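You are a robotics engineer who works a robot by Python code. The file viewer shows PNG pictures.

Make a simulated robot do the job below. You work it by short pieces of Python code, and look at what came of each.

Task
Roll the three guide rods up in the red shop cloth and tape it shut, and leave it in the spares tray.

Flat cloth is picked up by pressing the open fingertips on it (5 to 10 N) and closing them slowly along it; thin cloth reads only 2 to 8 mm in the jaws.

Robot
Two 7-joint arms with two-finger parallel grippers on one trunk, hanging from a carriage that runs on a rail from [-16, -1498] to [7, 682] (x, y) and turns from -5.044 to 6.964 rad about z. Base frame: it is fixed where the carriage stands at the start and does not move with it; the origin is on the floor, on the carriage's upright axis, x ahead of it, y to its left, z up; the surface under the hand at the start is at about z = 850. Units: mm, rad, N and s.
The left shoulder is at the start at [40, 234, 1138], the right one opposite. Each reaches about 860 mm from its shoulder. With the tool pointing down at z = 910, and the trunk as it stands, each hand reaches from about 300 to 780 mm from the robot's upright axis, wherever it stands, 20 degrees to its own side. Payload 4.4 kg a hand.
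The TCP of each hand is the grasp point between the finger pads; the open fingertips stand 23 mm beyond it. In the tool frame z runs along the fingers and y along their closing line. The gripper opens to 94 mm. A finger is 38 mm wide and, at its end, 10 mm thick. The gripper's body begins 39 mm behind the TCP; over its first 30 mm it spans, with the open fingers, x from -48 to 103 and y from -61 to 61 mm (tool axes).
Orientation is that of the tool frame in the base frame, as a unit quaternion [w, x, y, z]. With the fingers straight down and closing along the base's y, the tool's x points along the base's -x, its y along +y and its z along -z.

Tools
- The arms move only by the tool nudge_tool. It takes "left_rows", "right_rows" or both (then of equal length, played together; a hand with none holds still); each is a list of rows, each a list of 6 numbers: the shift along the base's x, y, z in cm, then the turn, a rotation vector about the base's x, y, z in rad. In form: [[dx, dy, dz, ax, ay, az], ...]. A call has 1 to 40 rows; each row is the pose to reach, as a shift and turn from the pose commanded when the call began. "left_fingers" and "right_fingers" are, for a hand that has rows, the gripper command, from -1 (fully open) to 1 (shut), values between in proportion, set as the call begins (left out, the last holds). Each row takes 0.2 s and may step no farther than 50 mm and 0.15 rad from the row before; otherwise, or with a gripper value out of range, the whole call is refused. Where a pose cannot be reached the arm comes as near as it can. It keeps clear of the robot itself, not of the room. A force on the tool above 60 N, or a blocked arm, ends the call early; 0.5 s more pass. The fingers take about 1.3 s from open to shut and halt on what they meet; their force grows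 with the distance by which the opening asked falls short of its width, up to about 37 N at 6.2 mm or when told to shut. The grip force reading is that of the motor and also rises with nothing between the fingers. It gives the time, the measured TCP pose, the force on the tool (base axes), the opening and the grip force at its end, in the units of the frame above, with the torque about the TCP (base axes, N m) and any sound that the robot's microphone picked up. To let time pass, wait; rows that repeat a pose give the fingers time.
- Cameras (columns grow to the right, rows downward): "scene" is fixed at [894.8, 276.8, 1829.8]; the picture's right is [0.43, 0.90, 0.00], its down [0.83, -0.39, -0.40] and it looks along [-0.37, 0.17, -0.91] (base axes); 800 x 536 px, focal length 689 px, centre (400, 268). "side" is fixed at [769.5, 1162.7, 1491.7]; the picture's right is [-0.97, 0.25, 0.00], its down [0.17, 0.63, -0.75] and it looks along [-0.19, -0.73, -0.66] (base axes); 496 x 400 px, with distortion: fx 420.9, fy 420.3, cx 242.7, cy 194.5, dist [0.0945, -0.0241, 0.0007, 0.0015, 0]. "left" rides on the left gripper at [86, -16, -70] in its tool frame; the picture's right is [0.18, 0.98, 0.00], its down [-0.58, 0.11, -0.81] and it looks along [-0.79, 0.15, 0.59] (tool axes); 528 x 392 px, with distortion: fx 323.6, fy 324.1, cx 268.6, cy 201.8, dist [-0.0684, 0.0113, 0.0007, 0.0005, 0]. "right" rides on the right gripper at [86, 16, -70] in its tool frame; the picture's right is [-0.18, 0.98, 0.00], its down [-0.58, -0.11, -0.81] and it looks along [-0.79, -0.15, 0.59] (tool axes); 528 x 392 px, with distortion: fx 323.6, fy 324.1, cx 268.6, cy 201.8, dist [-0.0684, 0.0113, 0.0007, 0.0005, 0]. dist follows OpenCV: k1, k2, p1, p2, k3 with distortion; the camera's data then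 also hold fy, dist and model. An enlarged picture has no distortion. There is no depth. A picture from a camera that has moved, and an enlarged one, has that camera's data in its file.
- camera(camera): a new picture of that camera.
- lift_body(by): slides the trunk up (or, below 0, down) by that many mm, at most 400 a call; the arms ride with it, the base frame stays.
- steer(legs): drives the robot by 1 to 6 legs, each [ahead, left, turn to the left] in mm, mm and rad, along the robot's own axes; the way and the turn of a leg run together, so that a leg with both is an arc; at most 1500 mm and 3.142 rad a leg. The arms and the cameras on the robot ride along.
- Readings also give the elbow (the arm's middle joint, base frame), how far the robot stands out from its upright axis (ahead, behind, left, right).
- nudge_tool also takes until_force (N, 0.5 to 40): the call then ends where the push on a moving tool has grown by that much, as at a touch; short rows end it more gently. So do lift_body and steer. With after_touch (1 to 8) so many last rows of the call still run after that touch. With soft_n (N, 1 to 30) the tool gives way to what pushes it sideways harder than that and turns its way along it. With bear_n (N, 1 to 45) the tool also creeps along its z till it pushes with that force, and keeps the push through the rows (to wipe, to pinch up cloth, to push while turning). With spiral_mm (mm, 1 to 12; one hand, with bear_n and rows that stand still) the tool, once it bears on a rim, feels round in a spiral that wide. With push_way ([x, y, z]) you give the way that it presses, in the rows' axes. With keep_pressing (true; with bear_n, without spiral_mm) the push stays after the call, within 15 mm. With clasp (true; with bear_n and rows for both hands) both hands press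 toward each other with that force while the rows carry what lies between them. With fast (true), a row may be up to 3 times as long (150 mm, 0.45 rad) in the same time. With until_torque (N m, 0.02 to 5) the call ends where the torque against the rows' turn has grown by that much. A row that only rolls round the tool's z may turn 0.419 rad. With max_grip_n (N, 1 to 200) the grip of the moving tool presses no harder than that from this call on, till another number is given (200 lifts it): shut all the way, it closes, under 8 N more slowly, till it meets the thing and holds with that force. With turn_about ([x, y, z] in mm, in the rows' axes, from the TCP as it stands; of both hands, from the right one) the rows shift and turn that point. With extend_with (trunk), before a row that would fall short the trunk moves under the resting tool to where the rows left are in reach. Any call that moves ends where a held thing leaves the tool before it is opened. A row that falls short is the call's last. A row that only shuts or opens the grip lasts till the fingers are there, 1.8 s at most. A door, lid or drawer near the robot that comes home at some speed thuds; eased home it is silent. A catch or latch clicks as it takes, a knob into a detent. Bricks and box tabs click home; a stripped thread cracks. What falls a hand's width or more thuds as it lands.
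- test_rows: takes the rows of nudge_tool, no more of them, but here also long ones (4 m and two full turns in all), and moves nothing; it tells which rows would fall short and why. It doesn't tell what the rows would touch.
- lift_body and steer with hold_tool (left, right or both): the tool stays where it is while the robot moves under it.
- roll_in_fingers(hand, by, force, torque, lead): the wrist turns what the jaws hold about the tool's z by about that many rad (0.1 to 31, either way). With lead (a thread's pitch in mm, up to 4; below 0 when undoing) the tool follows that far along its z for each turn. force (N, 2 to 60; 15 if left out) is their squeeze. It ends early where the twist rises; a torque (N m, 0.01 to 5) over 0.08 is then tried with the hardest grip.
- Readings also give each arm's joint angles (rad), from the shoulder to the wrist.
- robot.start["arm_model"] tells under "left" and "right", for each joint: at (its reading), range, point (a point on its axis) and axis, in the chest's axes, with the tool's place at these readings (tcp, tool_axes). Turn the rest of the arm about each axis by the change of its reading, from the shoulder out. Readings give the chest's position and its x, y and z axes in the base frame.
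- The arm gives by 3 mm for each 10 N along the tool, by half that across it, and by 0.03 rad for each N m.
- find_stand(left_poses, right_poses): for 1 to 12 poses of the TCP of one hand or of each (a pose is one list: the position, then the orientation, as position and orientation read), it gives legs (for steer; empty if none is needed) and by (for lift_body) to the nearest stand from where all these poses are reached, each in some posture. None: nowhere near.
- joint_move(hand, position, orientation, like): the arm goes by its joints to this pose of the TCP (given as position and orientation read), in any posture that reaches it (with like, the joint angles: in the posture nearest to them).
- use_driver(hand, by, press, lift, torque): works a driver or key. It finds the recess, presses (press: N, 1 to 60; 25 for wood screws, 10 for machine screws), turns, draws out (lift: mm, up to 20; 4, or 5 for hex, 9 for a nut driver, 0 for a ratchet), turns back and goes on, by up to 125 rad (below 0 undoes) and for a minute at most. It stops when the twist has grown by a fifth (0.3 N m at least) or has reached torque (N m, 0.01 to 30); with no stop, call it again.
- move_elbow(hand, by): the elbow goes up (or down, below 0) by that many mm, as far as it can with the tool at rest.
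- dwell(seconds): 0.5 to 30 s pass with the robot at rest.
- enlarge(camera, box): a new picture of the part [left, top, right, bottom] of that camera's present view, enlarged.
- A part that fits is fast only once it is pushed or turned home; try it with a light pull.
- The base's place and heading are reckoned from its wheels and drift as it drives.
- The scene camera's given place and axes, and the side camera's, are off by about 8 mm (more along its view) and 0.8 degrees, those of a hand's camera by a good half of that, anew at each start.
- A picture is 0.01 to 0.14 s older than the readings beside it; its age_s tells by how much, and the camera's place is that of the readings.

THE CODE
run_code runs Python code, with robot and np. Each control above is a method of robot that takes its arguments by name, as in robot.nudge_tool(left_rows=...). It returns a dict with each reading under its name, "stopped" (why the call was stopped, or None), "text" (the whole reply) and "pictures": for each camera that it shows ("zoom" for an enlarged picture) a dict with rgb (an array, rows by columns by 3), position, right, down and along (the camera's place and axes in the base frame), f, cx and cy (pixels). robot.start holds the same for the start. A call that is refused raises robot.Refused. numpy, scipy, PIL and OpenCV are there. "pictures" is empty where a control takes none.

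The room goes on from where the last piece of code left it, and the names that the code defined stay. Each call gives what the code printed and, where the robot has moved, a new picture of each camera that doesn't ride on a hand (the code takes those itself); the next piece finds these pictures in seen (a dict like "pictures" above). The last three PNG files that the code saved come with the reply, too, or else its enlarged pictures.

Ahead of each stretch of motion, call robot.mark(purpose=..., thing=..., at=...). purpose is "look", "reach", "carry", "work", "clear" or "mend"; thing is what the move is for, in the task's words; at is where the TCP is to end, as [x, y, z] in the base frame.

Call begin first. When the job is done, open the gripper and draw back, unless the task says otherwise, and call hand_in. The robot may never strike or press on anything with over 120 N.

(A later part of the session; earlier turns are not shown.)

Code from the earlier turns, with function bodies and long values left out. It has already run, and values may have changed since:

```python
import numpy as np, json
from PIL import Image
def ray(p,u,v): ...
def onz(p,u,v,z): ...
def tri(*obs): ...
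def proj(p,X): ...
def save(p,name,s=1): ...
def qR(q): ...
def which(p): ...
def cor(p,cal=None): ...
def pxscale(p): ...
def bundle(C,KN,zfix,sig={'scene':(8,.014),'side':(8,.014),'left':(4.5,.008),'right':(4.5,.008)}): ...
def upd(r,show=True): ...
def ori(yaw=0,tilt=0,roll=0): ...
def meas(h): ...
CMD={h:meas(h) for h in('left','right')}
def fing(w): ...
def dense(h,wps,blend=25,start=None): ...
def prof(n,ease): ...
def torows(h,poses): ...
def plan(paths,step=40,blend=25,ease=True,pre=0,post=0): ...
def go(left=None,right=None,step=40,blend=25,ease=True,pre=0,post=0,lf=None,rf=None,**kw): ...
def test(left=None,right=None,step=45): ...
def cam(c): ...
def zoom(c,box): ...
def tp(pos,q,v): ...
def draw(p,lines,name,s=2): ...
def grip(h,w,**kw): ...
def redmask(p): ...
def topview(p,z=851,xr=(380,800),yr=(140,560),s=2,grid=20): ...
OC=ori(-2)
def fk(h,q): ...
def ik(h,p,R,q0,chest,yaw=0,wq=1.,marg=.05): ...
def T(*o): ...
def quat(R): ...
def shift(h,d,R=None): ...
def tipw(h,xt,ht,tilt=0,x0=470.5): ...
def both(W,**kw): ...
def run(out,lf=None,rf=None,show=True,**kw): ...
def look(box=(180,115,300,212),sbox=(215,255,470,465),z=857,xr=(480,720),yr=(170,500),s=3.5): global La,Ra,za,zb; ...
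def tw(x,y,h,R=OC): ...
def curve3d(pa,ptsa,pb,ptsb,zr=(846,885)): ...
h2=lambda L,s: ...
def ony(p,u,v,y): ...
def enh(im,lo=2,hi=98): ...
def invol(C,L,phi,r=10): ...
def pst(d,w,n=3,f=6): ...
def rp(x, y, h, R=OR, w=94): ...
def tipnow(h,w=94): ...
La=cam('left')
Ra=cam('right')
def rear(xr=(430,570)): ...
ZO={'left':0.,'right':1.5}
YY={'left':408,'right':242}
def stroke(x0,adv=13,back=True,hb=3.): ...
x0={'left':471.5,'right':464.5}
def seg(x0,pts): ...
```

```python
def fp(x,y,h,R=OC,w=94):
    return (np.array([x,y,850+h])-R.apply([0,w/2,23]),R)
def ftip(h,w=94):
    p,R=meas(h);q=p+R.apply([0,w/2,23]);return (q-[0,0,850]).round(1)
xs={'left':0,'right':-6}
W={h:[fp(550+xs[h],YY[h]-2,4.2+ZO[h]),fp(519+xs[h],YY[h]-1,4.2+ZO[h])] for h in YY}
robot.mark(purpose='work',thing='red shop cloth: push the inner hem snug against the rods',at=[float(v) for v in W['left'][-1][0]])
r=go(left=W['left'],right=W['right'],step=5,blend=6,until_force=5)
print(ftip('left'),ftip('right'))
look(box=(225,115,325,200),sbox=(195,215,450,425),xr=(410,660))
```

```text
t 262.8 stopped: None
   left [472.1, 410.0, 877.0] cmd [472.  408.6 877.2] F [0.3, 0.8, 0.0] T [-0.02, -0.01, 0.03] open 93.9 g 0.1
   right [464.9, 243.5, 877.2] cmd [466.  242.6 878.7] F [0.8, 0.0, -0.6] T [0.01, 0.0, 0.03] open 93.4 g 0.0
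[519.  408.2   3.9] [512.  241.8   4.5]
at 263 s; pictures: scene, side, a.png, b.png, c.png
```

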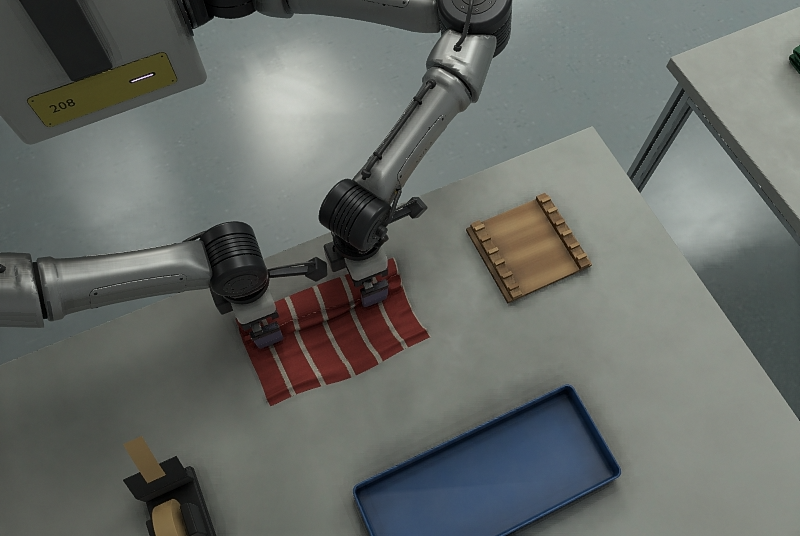

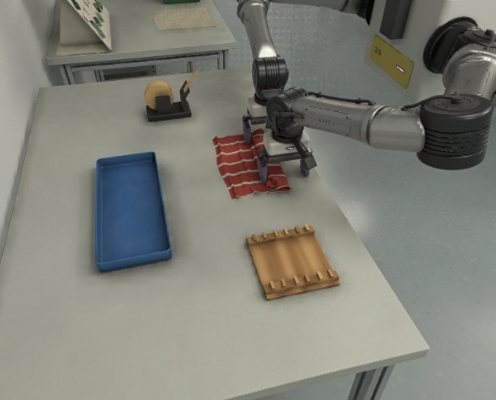

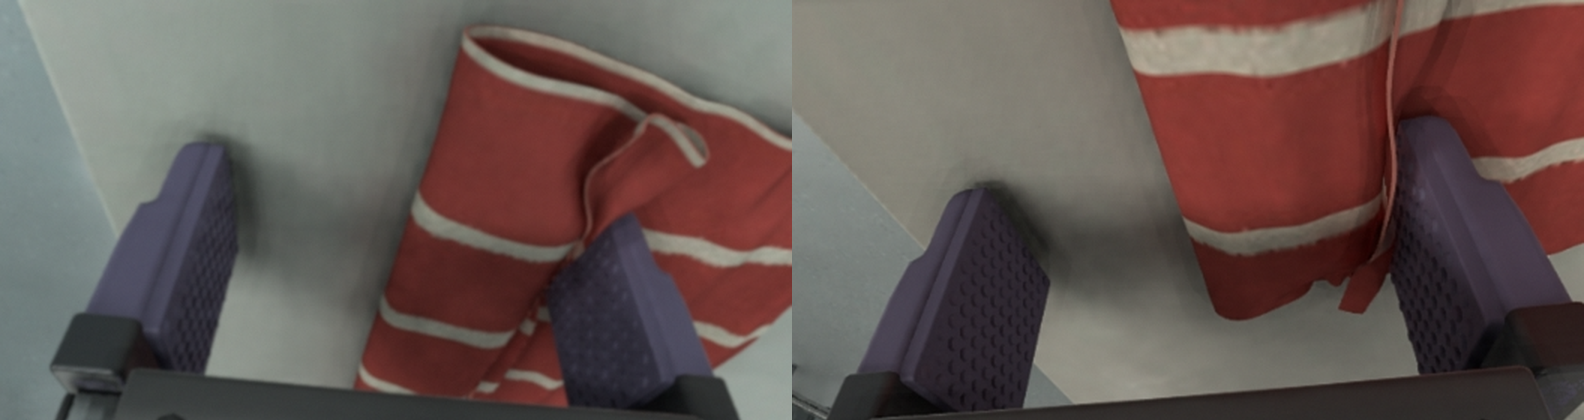

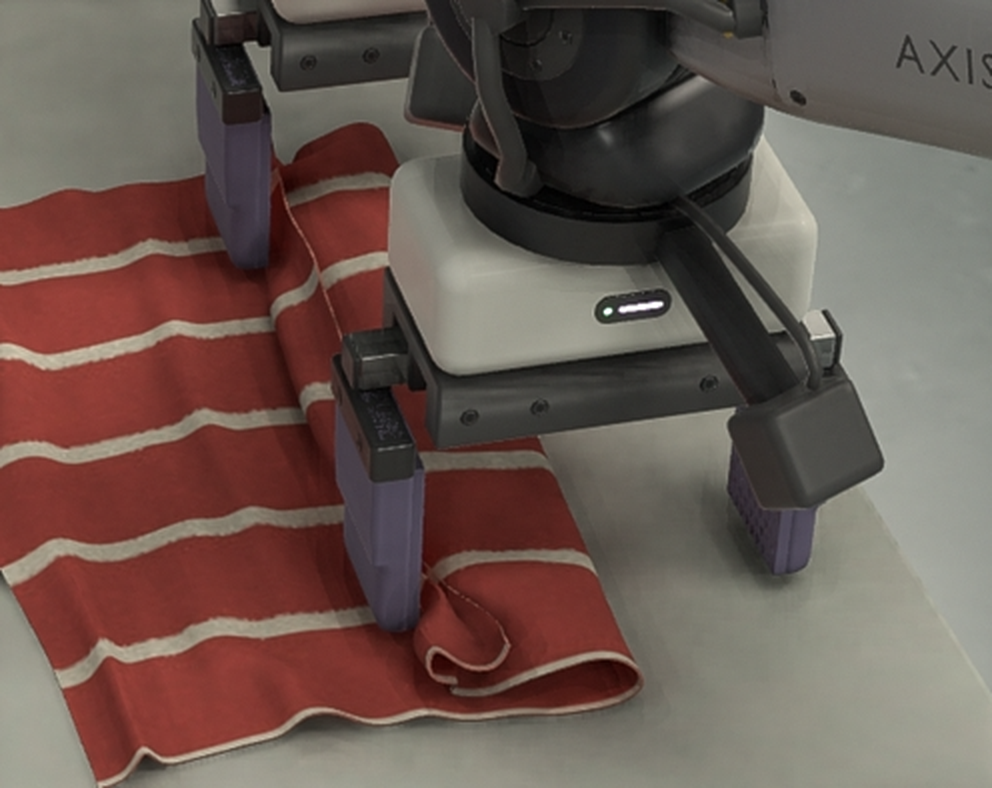

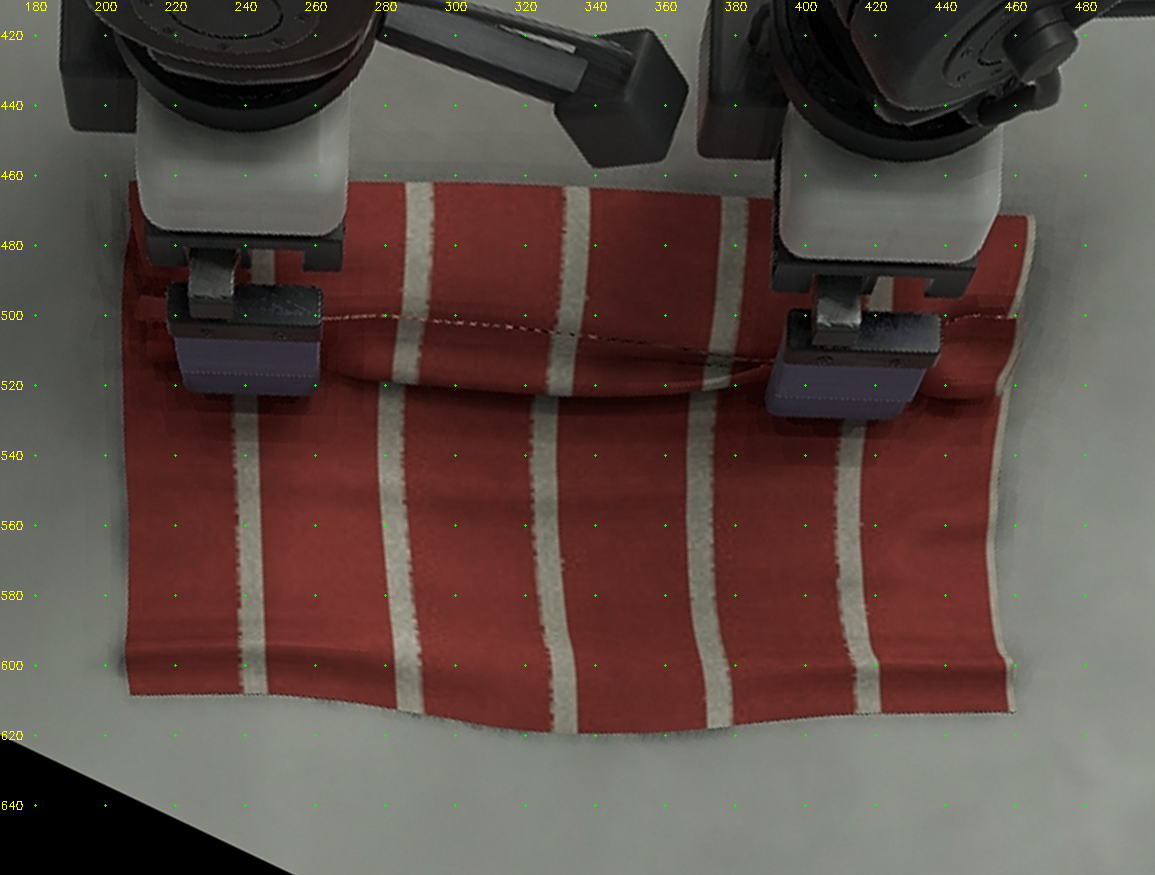

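```python
rear(xr=(430,570))
zl=zoom('left',(220,0,528,260));zr=zoom('right',(180,0,480,250))
Image.fromarray(np.hstack([np.array(Image.fromarray(enh(z['rgb']).astype('uint8') if False else z['rgb'].astype('uint8')).resize((800,670),Image.LANCZOS)) for z in (zl,zr)])).save('b.png')
zs=zoom('side',(250,160,305,205));save(zs,'c.png',2)
```

```text
at 264 s; pictures: a.png, b.png, c.png
```

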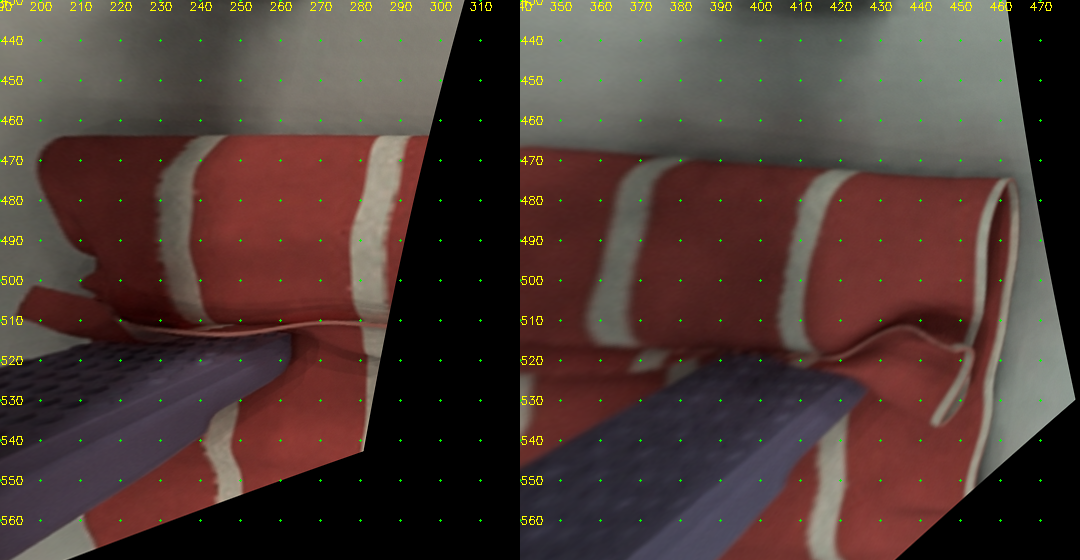

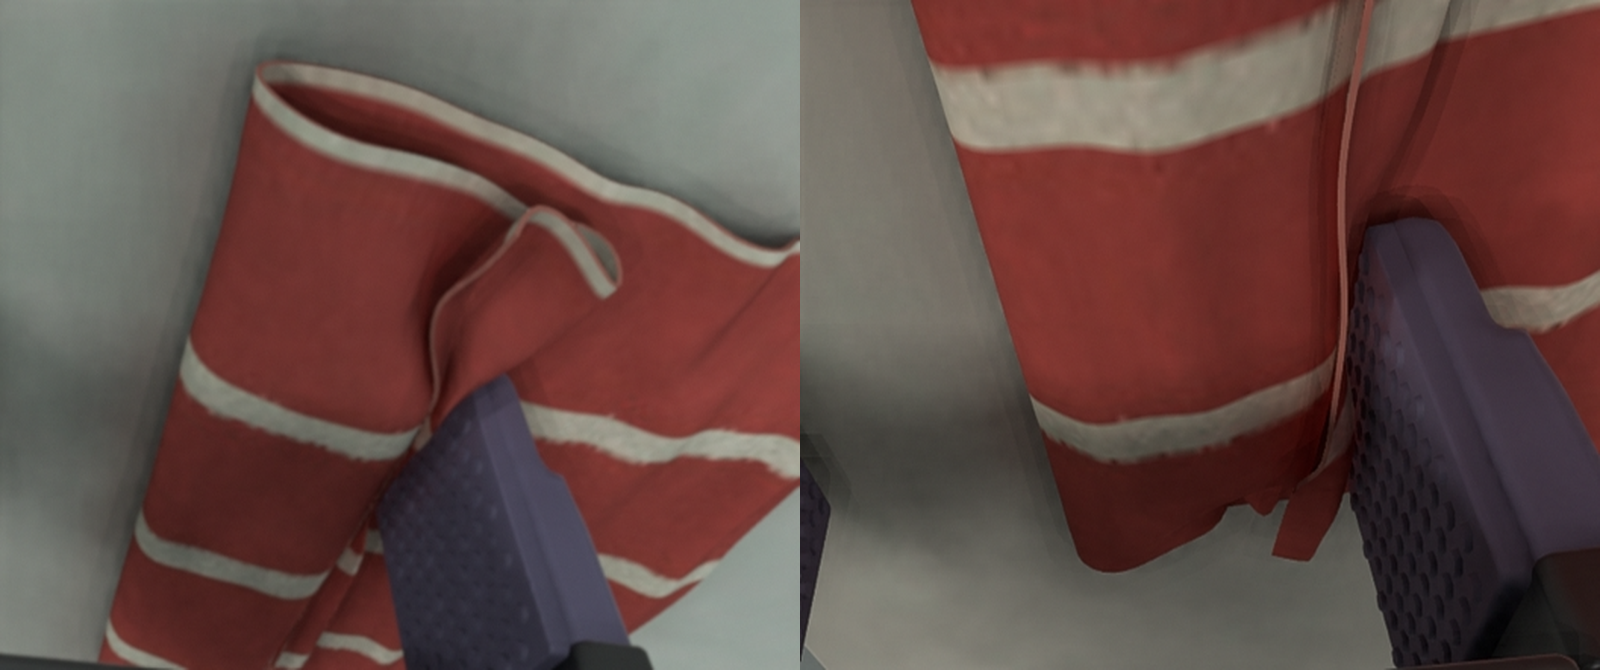

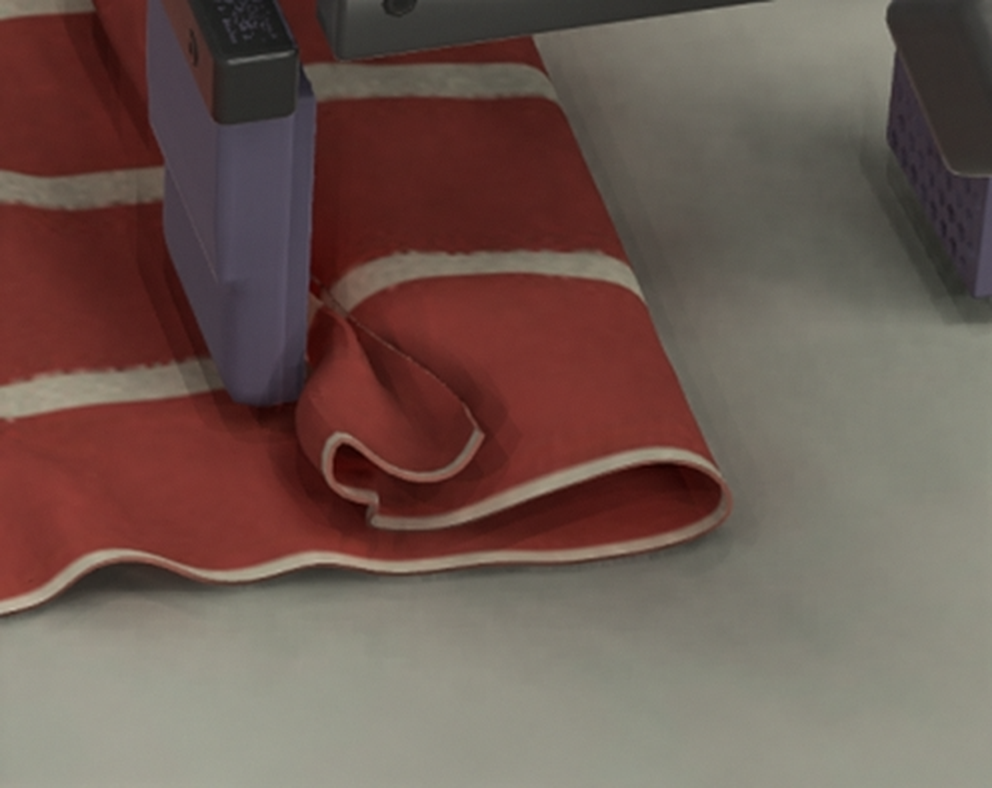

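```python
for tl in(-25,-40,-55):
    Wt={}
    for h,y,C in(('left',435,508),('right',228,501)):
        w=[tw(600,y,30)]
        for ph in(45,90,135,180):
            x,hh=invol(C,89,ph,10.5);w.append(tw(x,y+(600-x)*0.035,hh+2,ori(-2,tl*ph/180)))
        Wt[h]=w
    print(tl);print(test(left=Wt['left'],right=Wt['right']))
```

```text
-25
every row is in reach
None
-40
every row is in reach
None
-55
every row is in reach
None
at 264 s; pictures: scene, side
```

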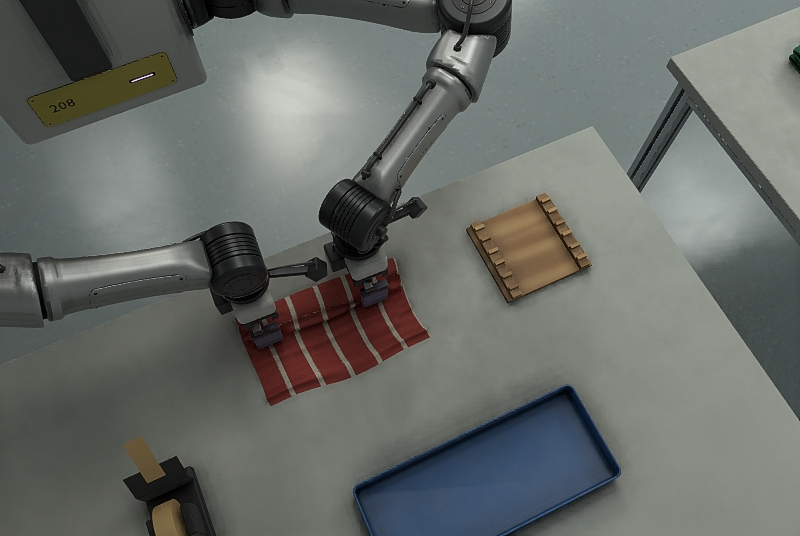

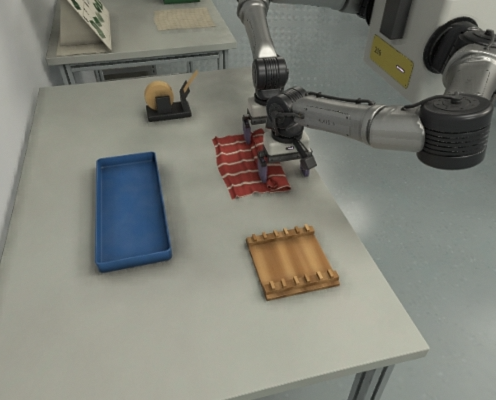

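```python
PY={'left':435,'right':228};PX={'left':601,'right':596}
robot.mark(purpose='reach',thing='red shop cloth: far edge of the tail',at=[601.,435.,877.])
r=go(left=[fp(531,409,6),fp(545,412,36)],right=[fp(525,242,7.5),fp(539,240,37.5)],step=16,blend=8)
r=go(**{h:[tw(PX[h]-35,PY[h],40+ZO[h]),tw(PX[h],PY[h],22+ZO[h])] for h in PY},step=28,blend=20,lf=18,rf=18)
look(box=(205,120,315,205),sbox=(195,215,450,425),xr=(430,660))
```

```text
t 265.3 stopped: None
   left [499.0, 415.0, 909.3] cmd [498.  413.6 909. ] F [0.7, 0.4, -0.7] T [-0.03, 0.01, 0.0] open 93.9 g 0.1
   right [492.1, 241.6, 909.4] cmd [492.  241.6 910.5] F [-0.2, 0.6, 0.0] T [0.01, -0.03, -0.04] open 93.3 g 0.0
t 267.0 stopped: None
   left [601.8, 437.8, 895.5] cmd [601. 435. 895.] F [0.9, 0.0, 1.1] T [-0.01, 0.02, 0.0] open 18.0 g 0.0
   right [595.7, 228.2, 897.7] cmd [596.  228.  896.5] F [0.0, -0.4, 0.1] T [-0.01, 0.0, -0.01] open 18.3 g 0.2
at 267 s; pictures: scene, side, a.png, b.png, c.png
```

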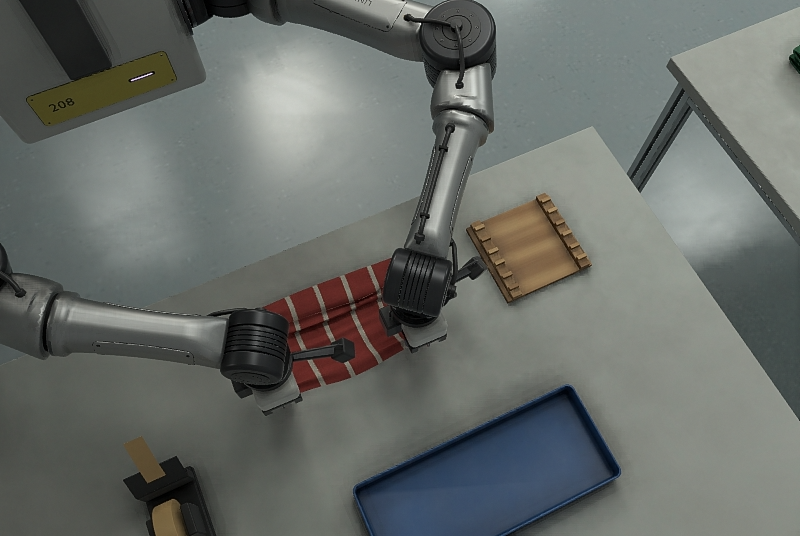

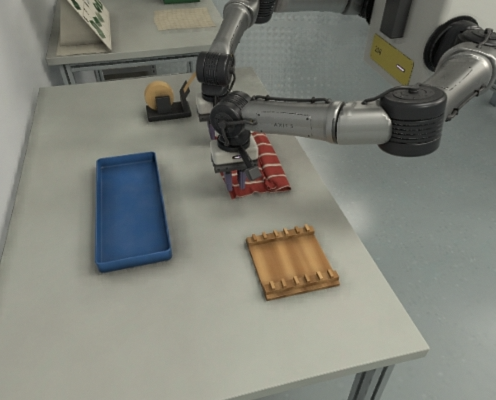

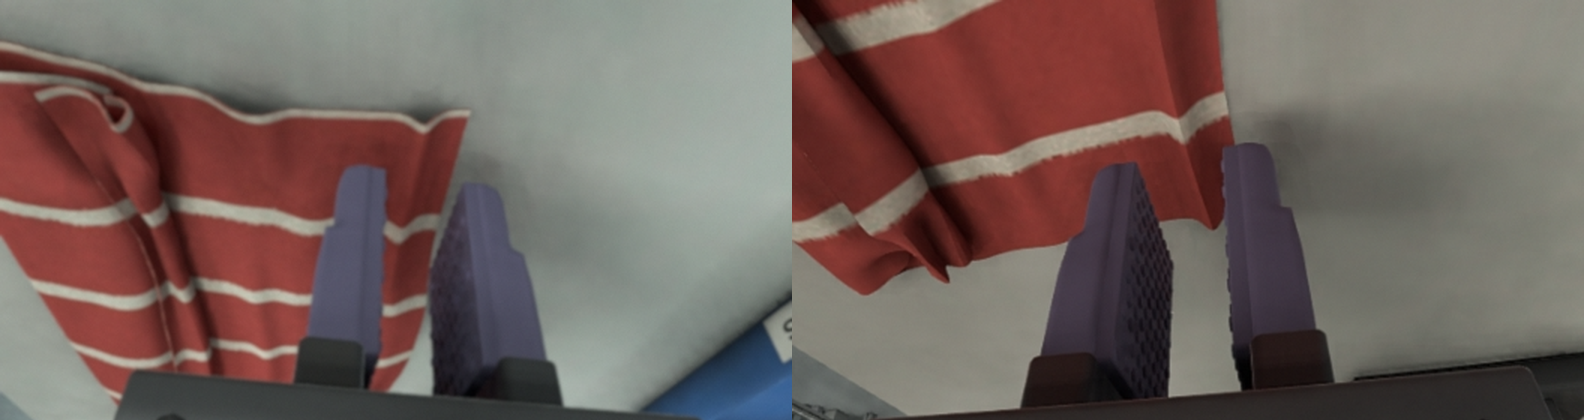

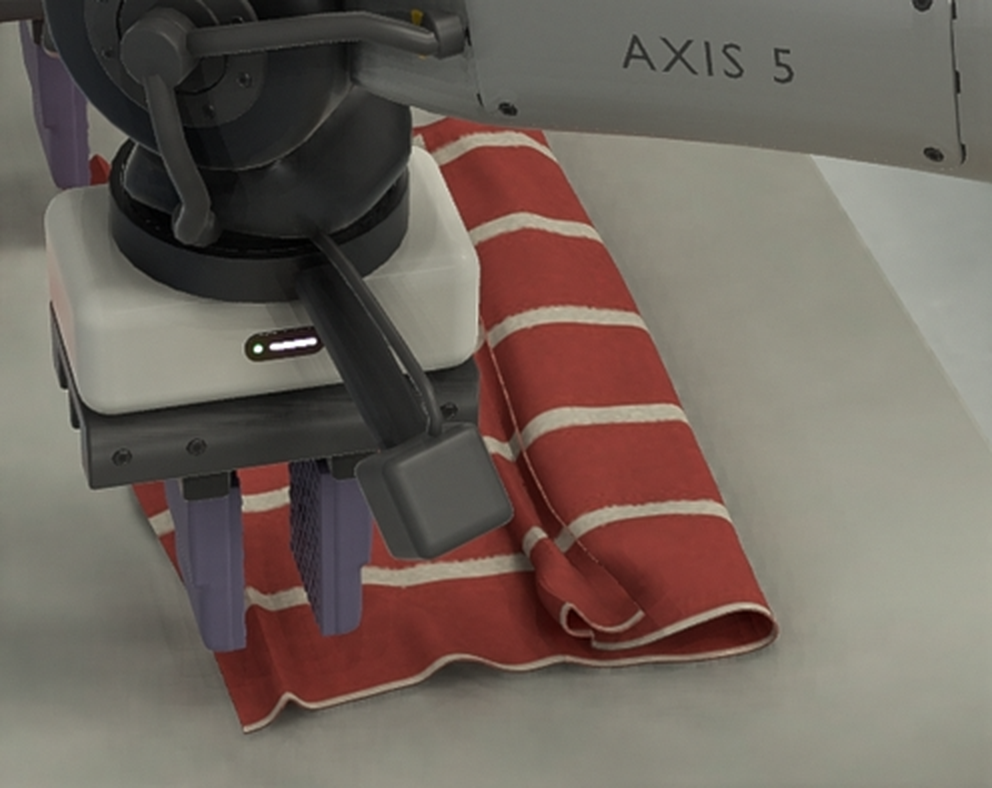

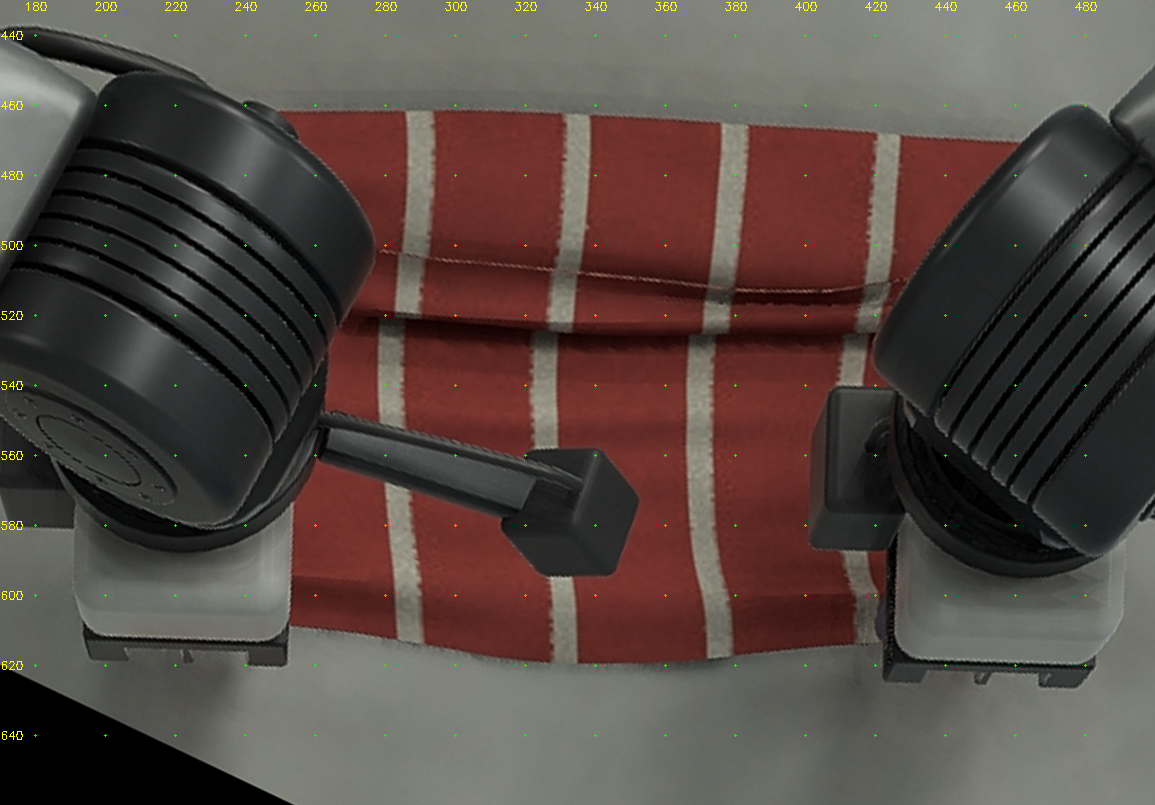

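```python
a=topview(La,z=852,xr=(500,640),yr=(370,490),s=4,grid=10);b=topview(Ra,z=852,xr=(500,640),yr=(180,300),s=4,grid=10)
Image.fromarray(np.hstack([b,a])).save('a.png')
# crest and edge points (a.png was 1.5x)
for nm,p,u,v,z in(('L crest end',La,425/1.5,132/1.5,858),('L crest stripe',La,397/1.5,237/1.5,858),('L corner',La,469/1.5,112/1.5,851),('R crest stripe',Ra,(1182-792)/1.5,130/1.5,858),('R crest end',Ra,(1214-792)/1.5,229/1.5,858),('R edge',Ra,(1226-792)/1.5,104/1.5,851)):
    print(nm,onz(cor(p),u,v,z).round(1))
```

```text
L crest end [601.4 455.8 858. ]
L crest stripe [599.9 416.3 858. ]
L corner [612.8 459.1 851. ]
R crest stripe [593.7 242.9 858. ]
R crest end [594.8 206.7 858. ]
R edge [605.3 243.3 851. ]
at 267 s; pictures: a.png
```

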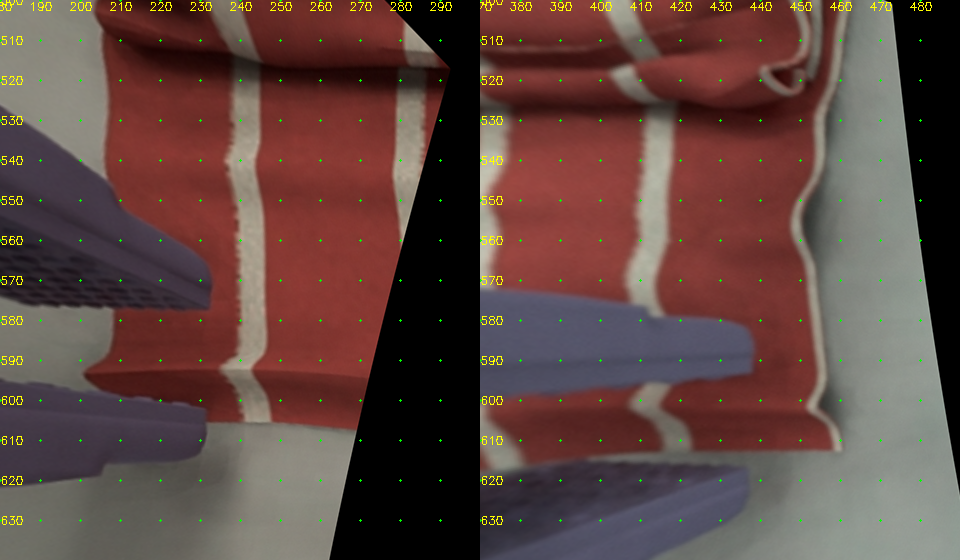

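```python
PX={'left':599.5,'right':593.8}
r=go(**{h:[tw(PX[h],PY[h]-(1.5 if h=='left' else 0),3.5)] for h in PY},step=5,until_force=3)
robot.mark(purpose='work',thing='red shop cloth: pinch the far edge',at=[598.,434.,874.])
r=run({h:[CMD[h]]*3 for h in PY},bear_n=6)
for h in PY: CMD[h]=(meas(h)[0],CMD[h][1])
r=pst(-2,9)
for h in PY: CMD[h]=(meas(h)[0],CMD[h][1])
r=run({h:[CMD[h]]*3 for h in PY},lf=0,rf=0)
look(box=(205,120,315,205),sbox=(195,215,450,425),xr=(430,660))
```

```text
t 268.5 stopped: None
   left [600.3, 434.7, 876.9] cmd [599.5 433.5 876.5] F [-0.6, 0.1, 0.1] T [-0.01, 0.0, 0.01] open 18.0 g 0.1
   right [594.0, 229.1, 875.1] cmd [593.8 228.  876.5] F [-0.1, -0.7, 0.2] T [-0.02, -0.06, 0.03] open 18.3 g 0.1
t 269.4 stopped: None
   left [602.5, 435.0, 874.3] cmd [602.5 435.  874.3] F [-1.8, 0.9, 8.9] T [0.04, 0.01, 0.01] open 18.0 g 0.0
   right [595.1, 227.8, 874.1] cmd [595.1 227.8 874.1] F [0.7, -0.3, 4.8] T [-0.02, 0.02, 0.0] open 18.3 g 0.1
t 270.6 stopped: None
   left [600.5, 434.2, 874.4] cmd [600.5 434.2 874.4] F [0.1, -1.1, 5.2] T [0.0, -0.02, -0.02] open 8.0 g 0.9
   right [593.8, 228.6, 874.0] cmd [593.8 228.6 874. ] F [0.4, 1.3, 5.9] T [0.0, 0.07, -0.02] open 8.8 g 0.4
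t 276.2 stopped: None
   left [600.2, 434.1, 874.4] cmd [600.5 434.2 874.4] F [1.2, 0.4, 5.4] T [-0.03, -0.03, 0.01] open 2.0 g 22.1
   right [593.8, 228.6, 874.0] cmd [593.8 228.6 874. ] F [0.6, -0.3, 5.8] T [-0.07, 0.03, -0.04] open 1.9 g 17.3
at 276 s; pictures: scene, side, a.png, b.png, c.png
```

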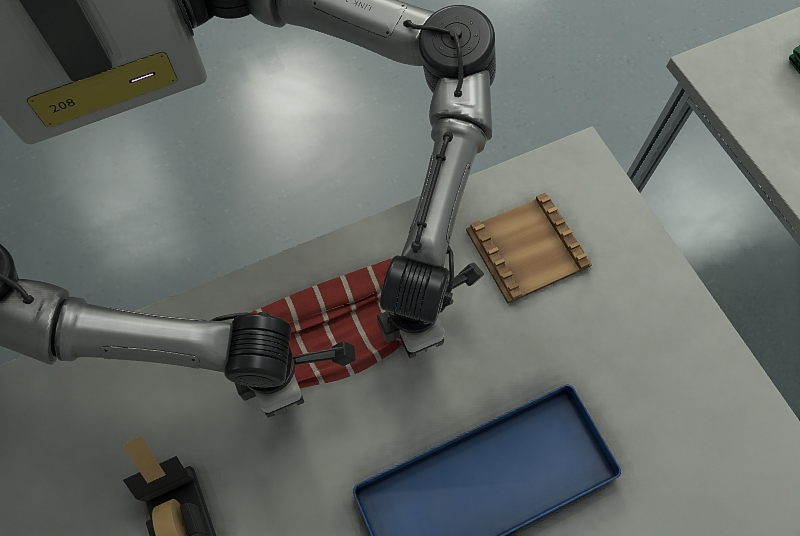

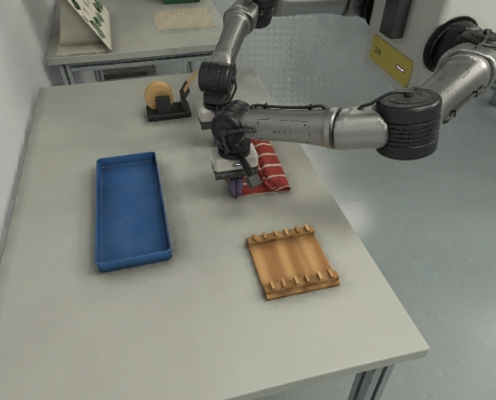

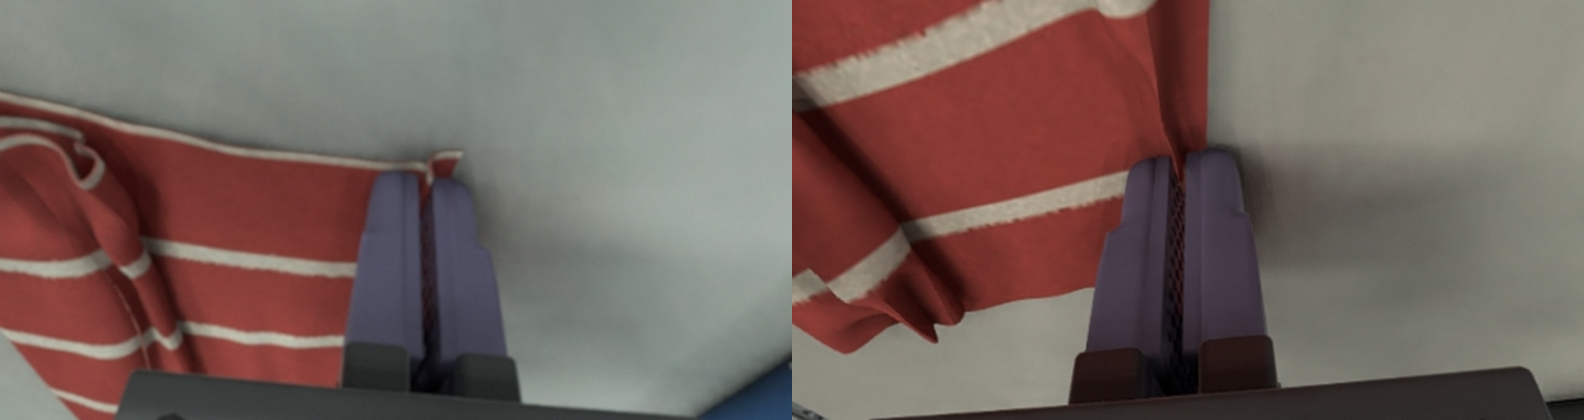

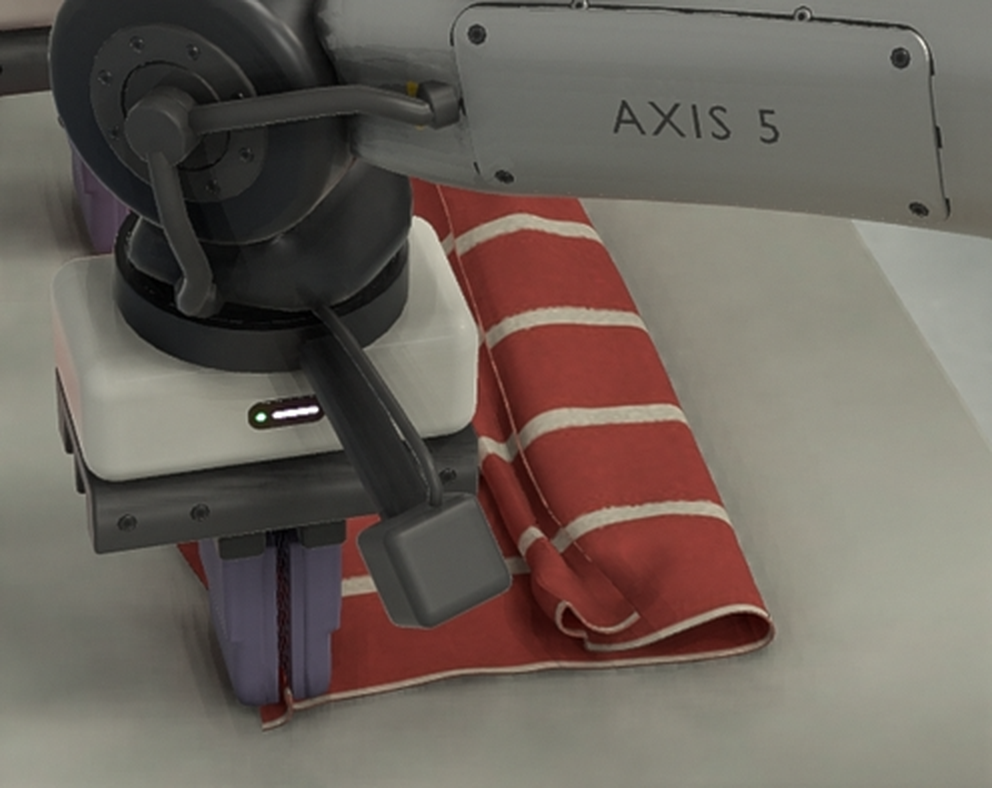

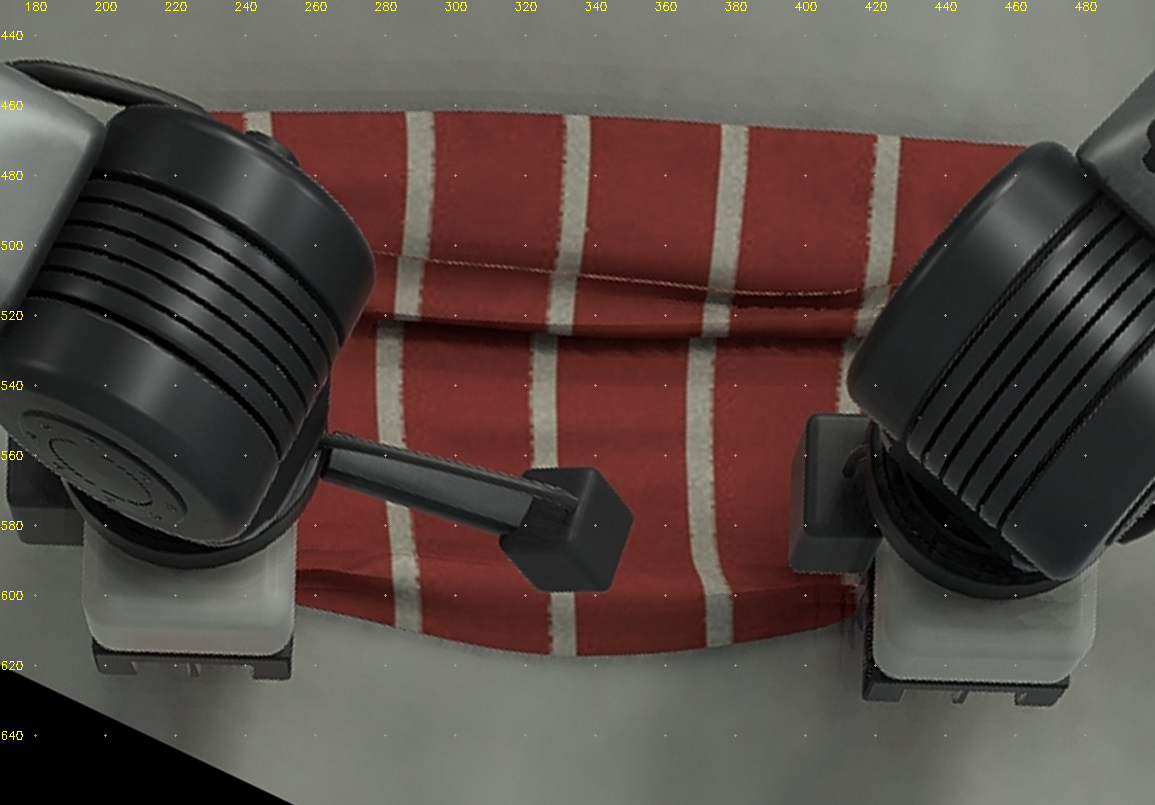

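```python
Wt={}
for h,y,C,L in(('left',434.2,508,92),('right',228.6,501,92.5)):
    x1=C+L;w=[]
    for ph,sl in((8,0.5),(25,2),(45,3),(70,3),(95,3),(120,2.5),(145,2),(165,2),(180,2)):
        x,hh=invol(C,L-sl,ph,10.5)
        w.append(tw(x,y+(x1-x)*0.035+(0.7 if h=='left' else -0.7),hh+3+(1.0 if h=='right' else 0),ori(-2,-35*max(0,ph-8)/172)))
    Wt[h]=w
print([ (w[0].round(1)) for w in Wt['left']])
test(left=Wt['left'],right=Wt['right'])
robot.mark(purpose='work',thing='red shop cloth: wrap the tail over the rods',at=[float(v) for v in Wt['left'][-1][0]])
r=go(left=Wt['left'],right=Wt['right'],step=16,blend=10)
look(box=(225,115,325,200),sbox=(170,200,430,410),xr=(390,600))
```

```text
[array([598.6, 434.9, 886.1]), array([588.5, 435.3, 910.5]), array([569.5, 436. , 933.5]), array([538.9, 437. , 951.4]), array([505.2, 438.2, 955.1]), array([474.4, 439.3, 945.9]), array([451.3, 440.1, 926.3]), array([440.8, 440.5, 906.1]), array([437.8, 440.6, 890.3])]
every row is in reach
t 280.2 stopped: None
   left [435.9, 441.1, 887.1] cmd [437.8 440.6 890.3] F [0.0, -0.2, -1.1] T [-0.03, -0.01, 0.01] open 2.0 g 21.2
   right [427.3, 232.8, 890.2] cmd [430.3 233.6 891.3] F [0.6, -1.0, 0.1] T [0.02, 0.03, 0.02] open 1.9 g 17.3
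at 280 s; pictures: scene, side, a.png, b.png, c.png
```

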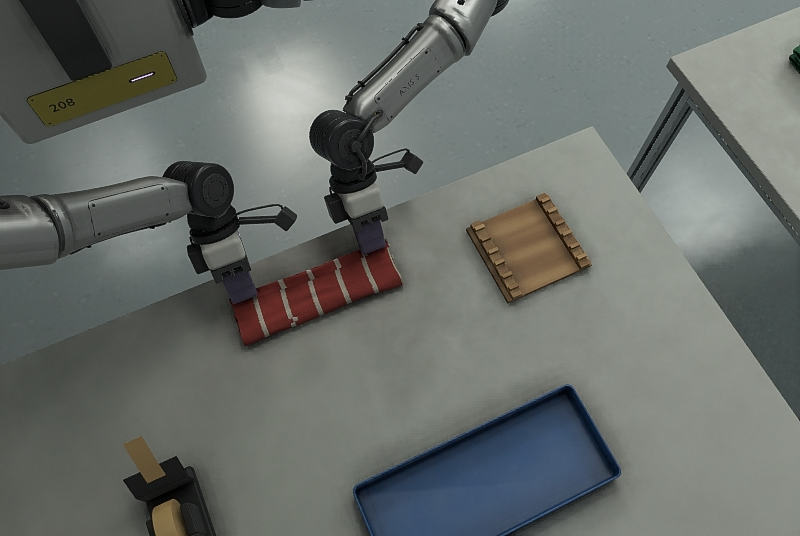

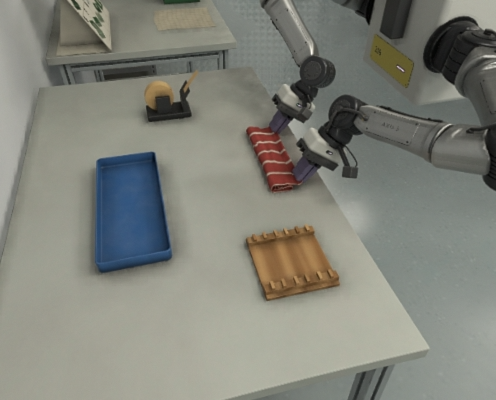

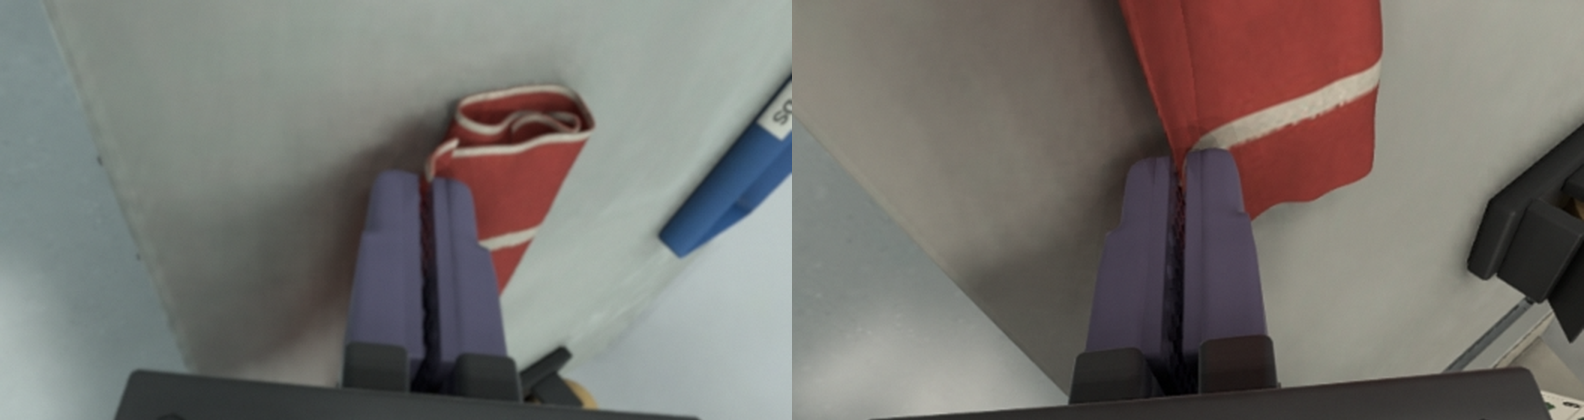

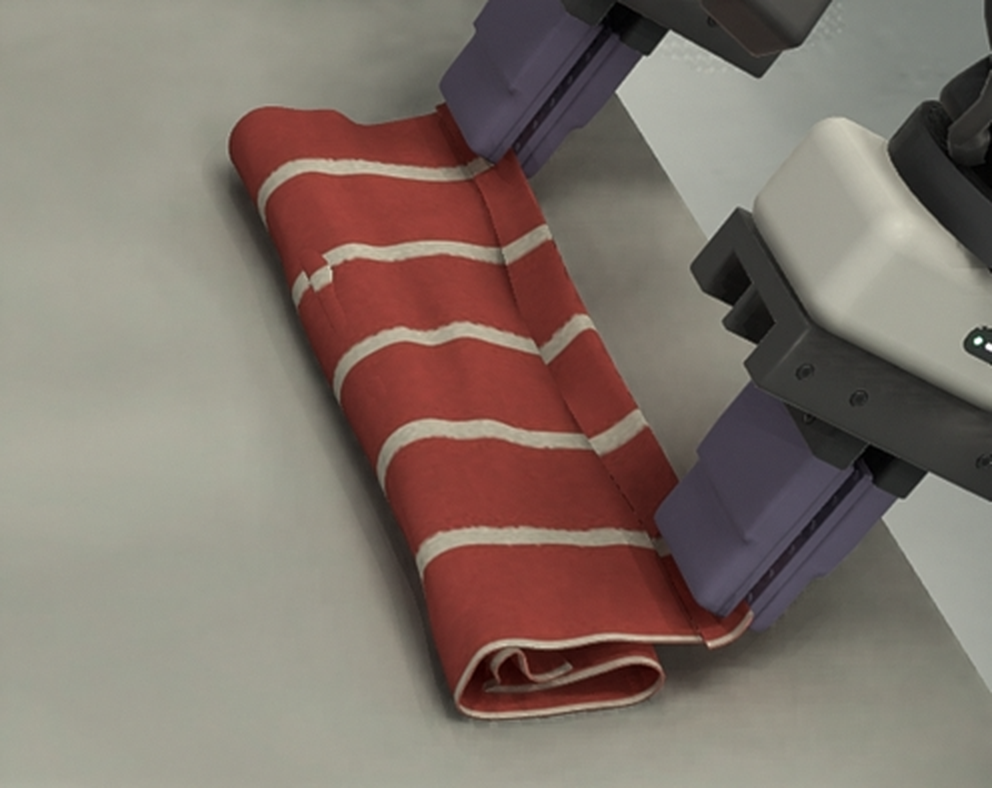

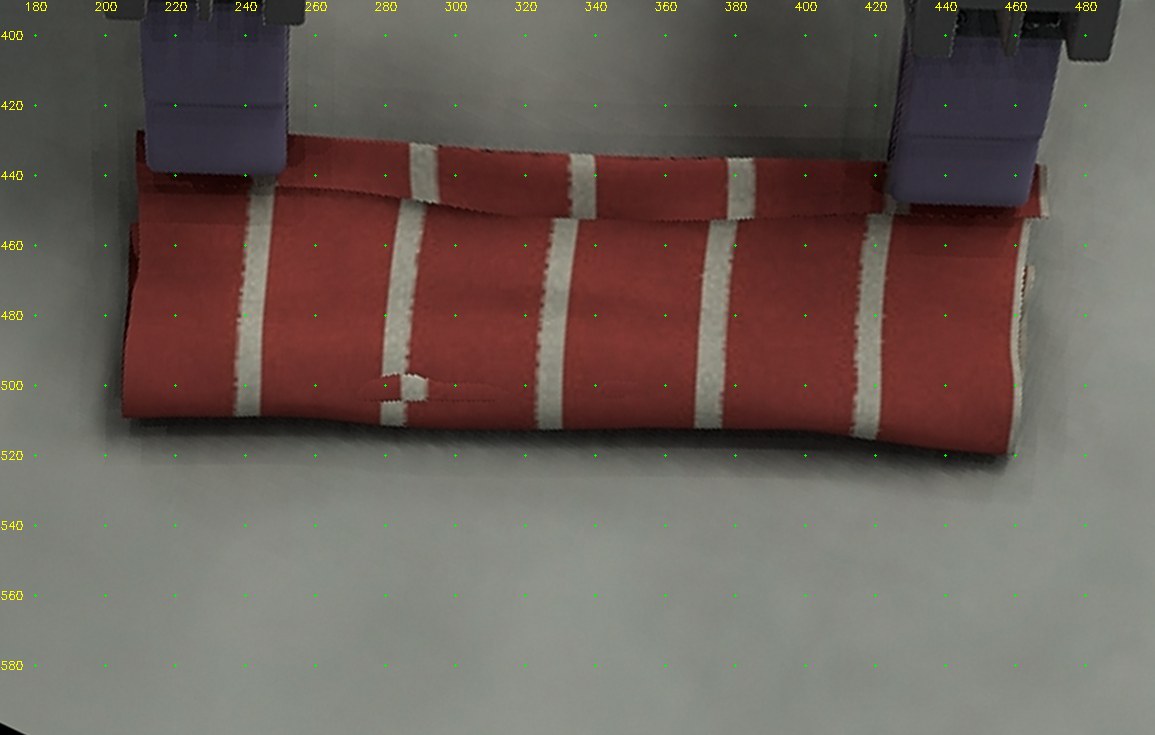

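```python
zl=zoom('left',(270,40,410,140));save(zl,'a.png',1.6)
zs=zoom('side',(262,170,305,200));save(zs,'b.png',2)
zr=zoom('scene',(225,250,345,355));save(zr,'c.png',1.3)
for nm,u,v in(('rear fold',457,105),('front bottom',575,88),('front',592,125)):
    print(nm,ony(La,u/1.5,v/1.5,461).round(1))
```

```text
rear fold [471.6 461.  852.3]
front bottom [514.8 461.  858. ]
front [504.9 461.  874. ]
at 281 s; pictures: a.png, b.png, c.png
```

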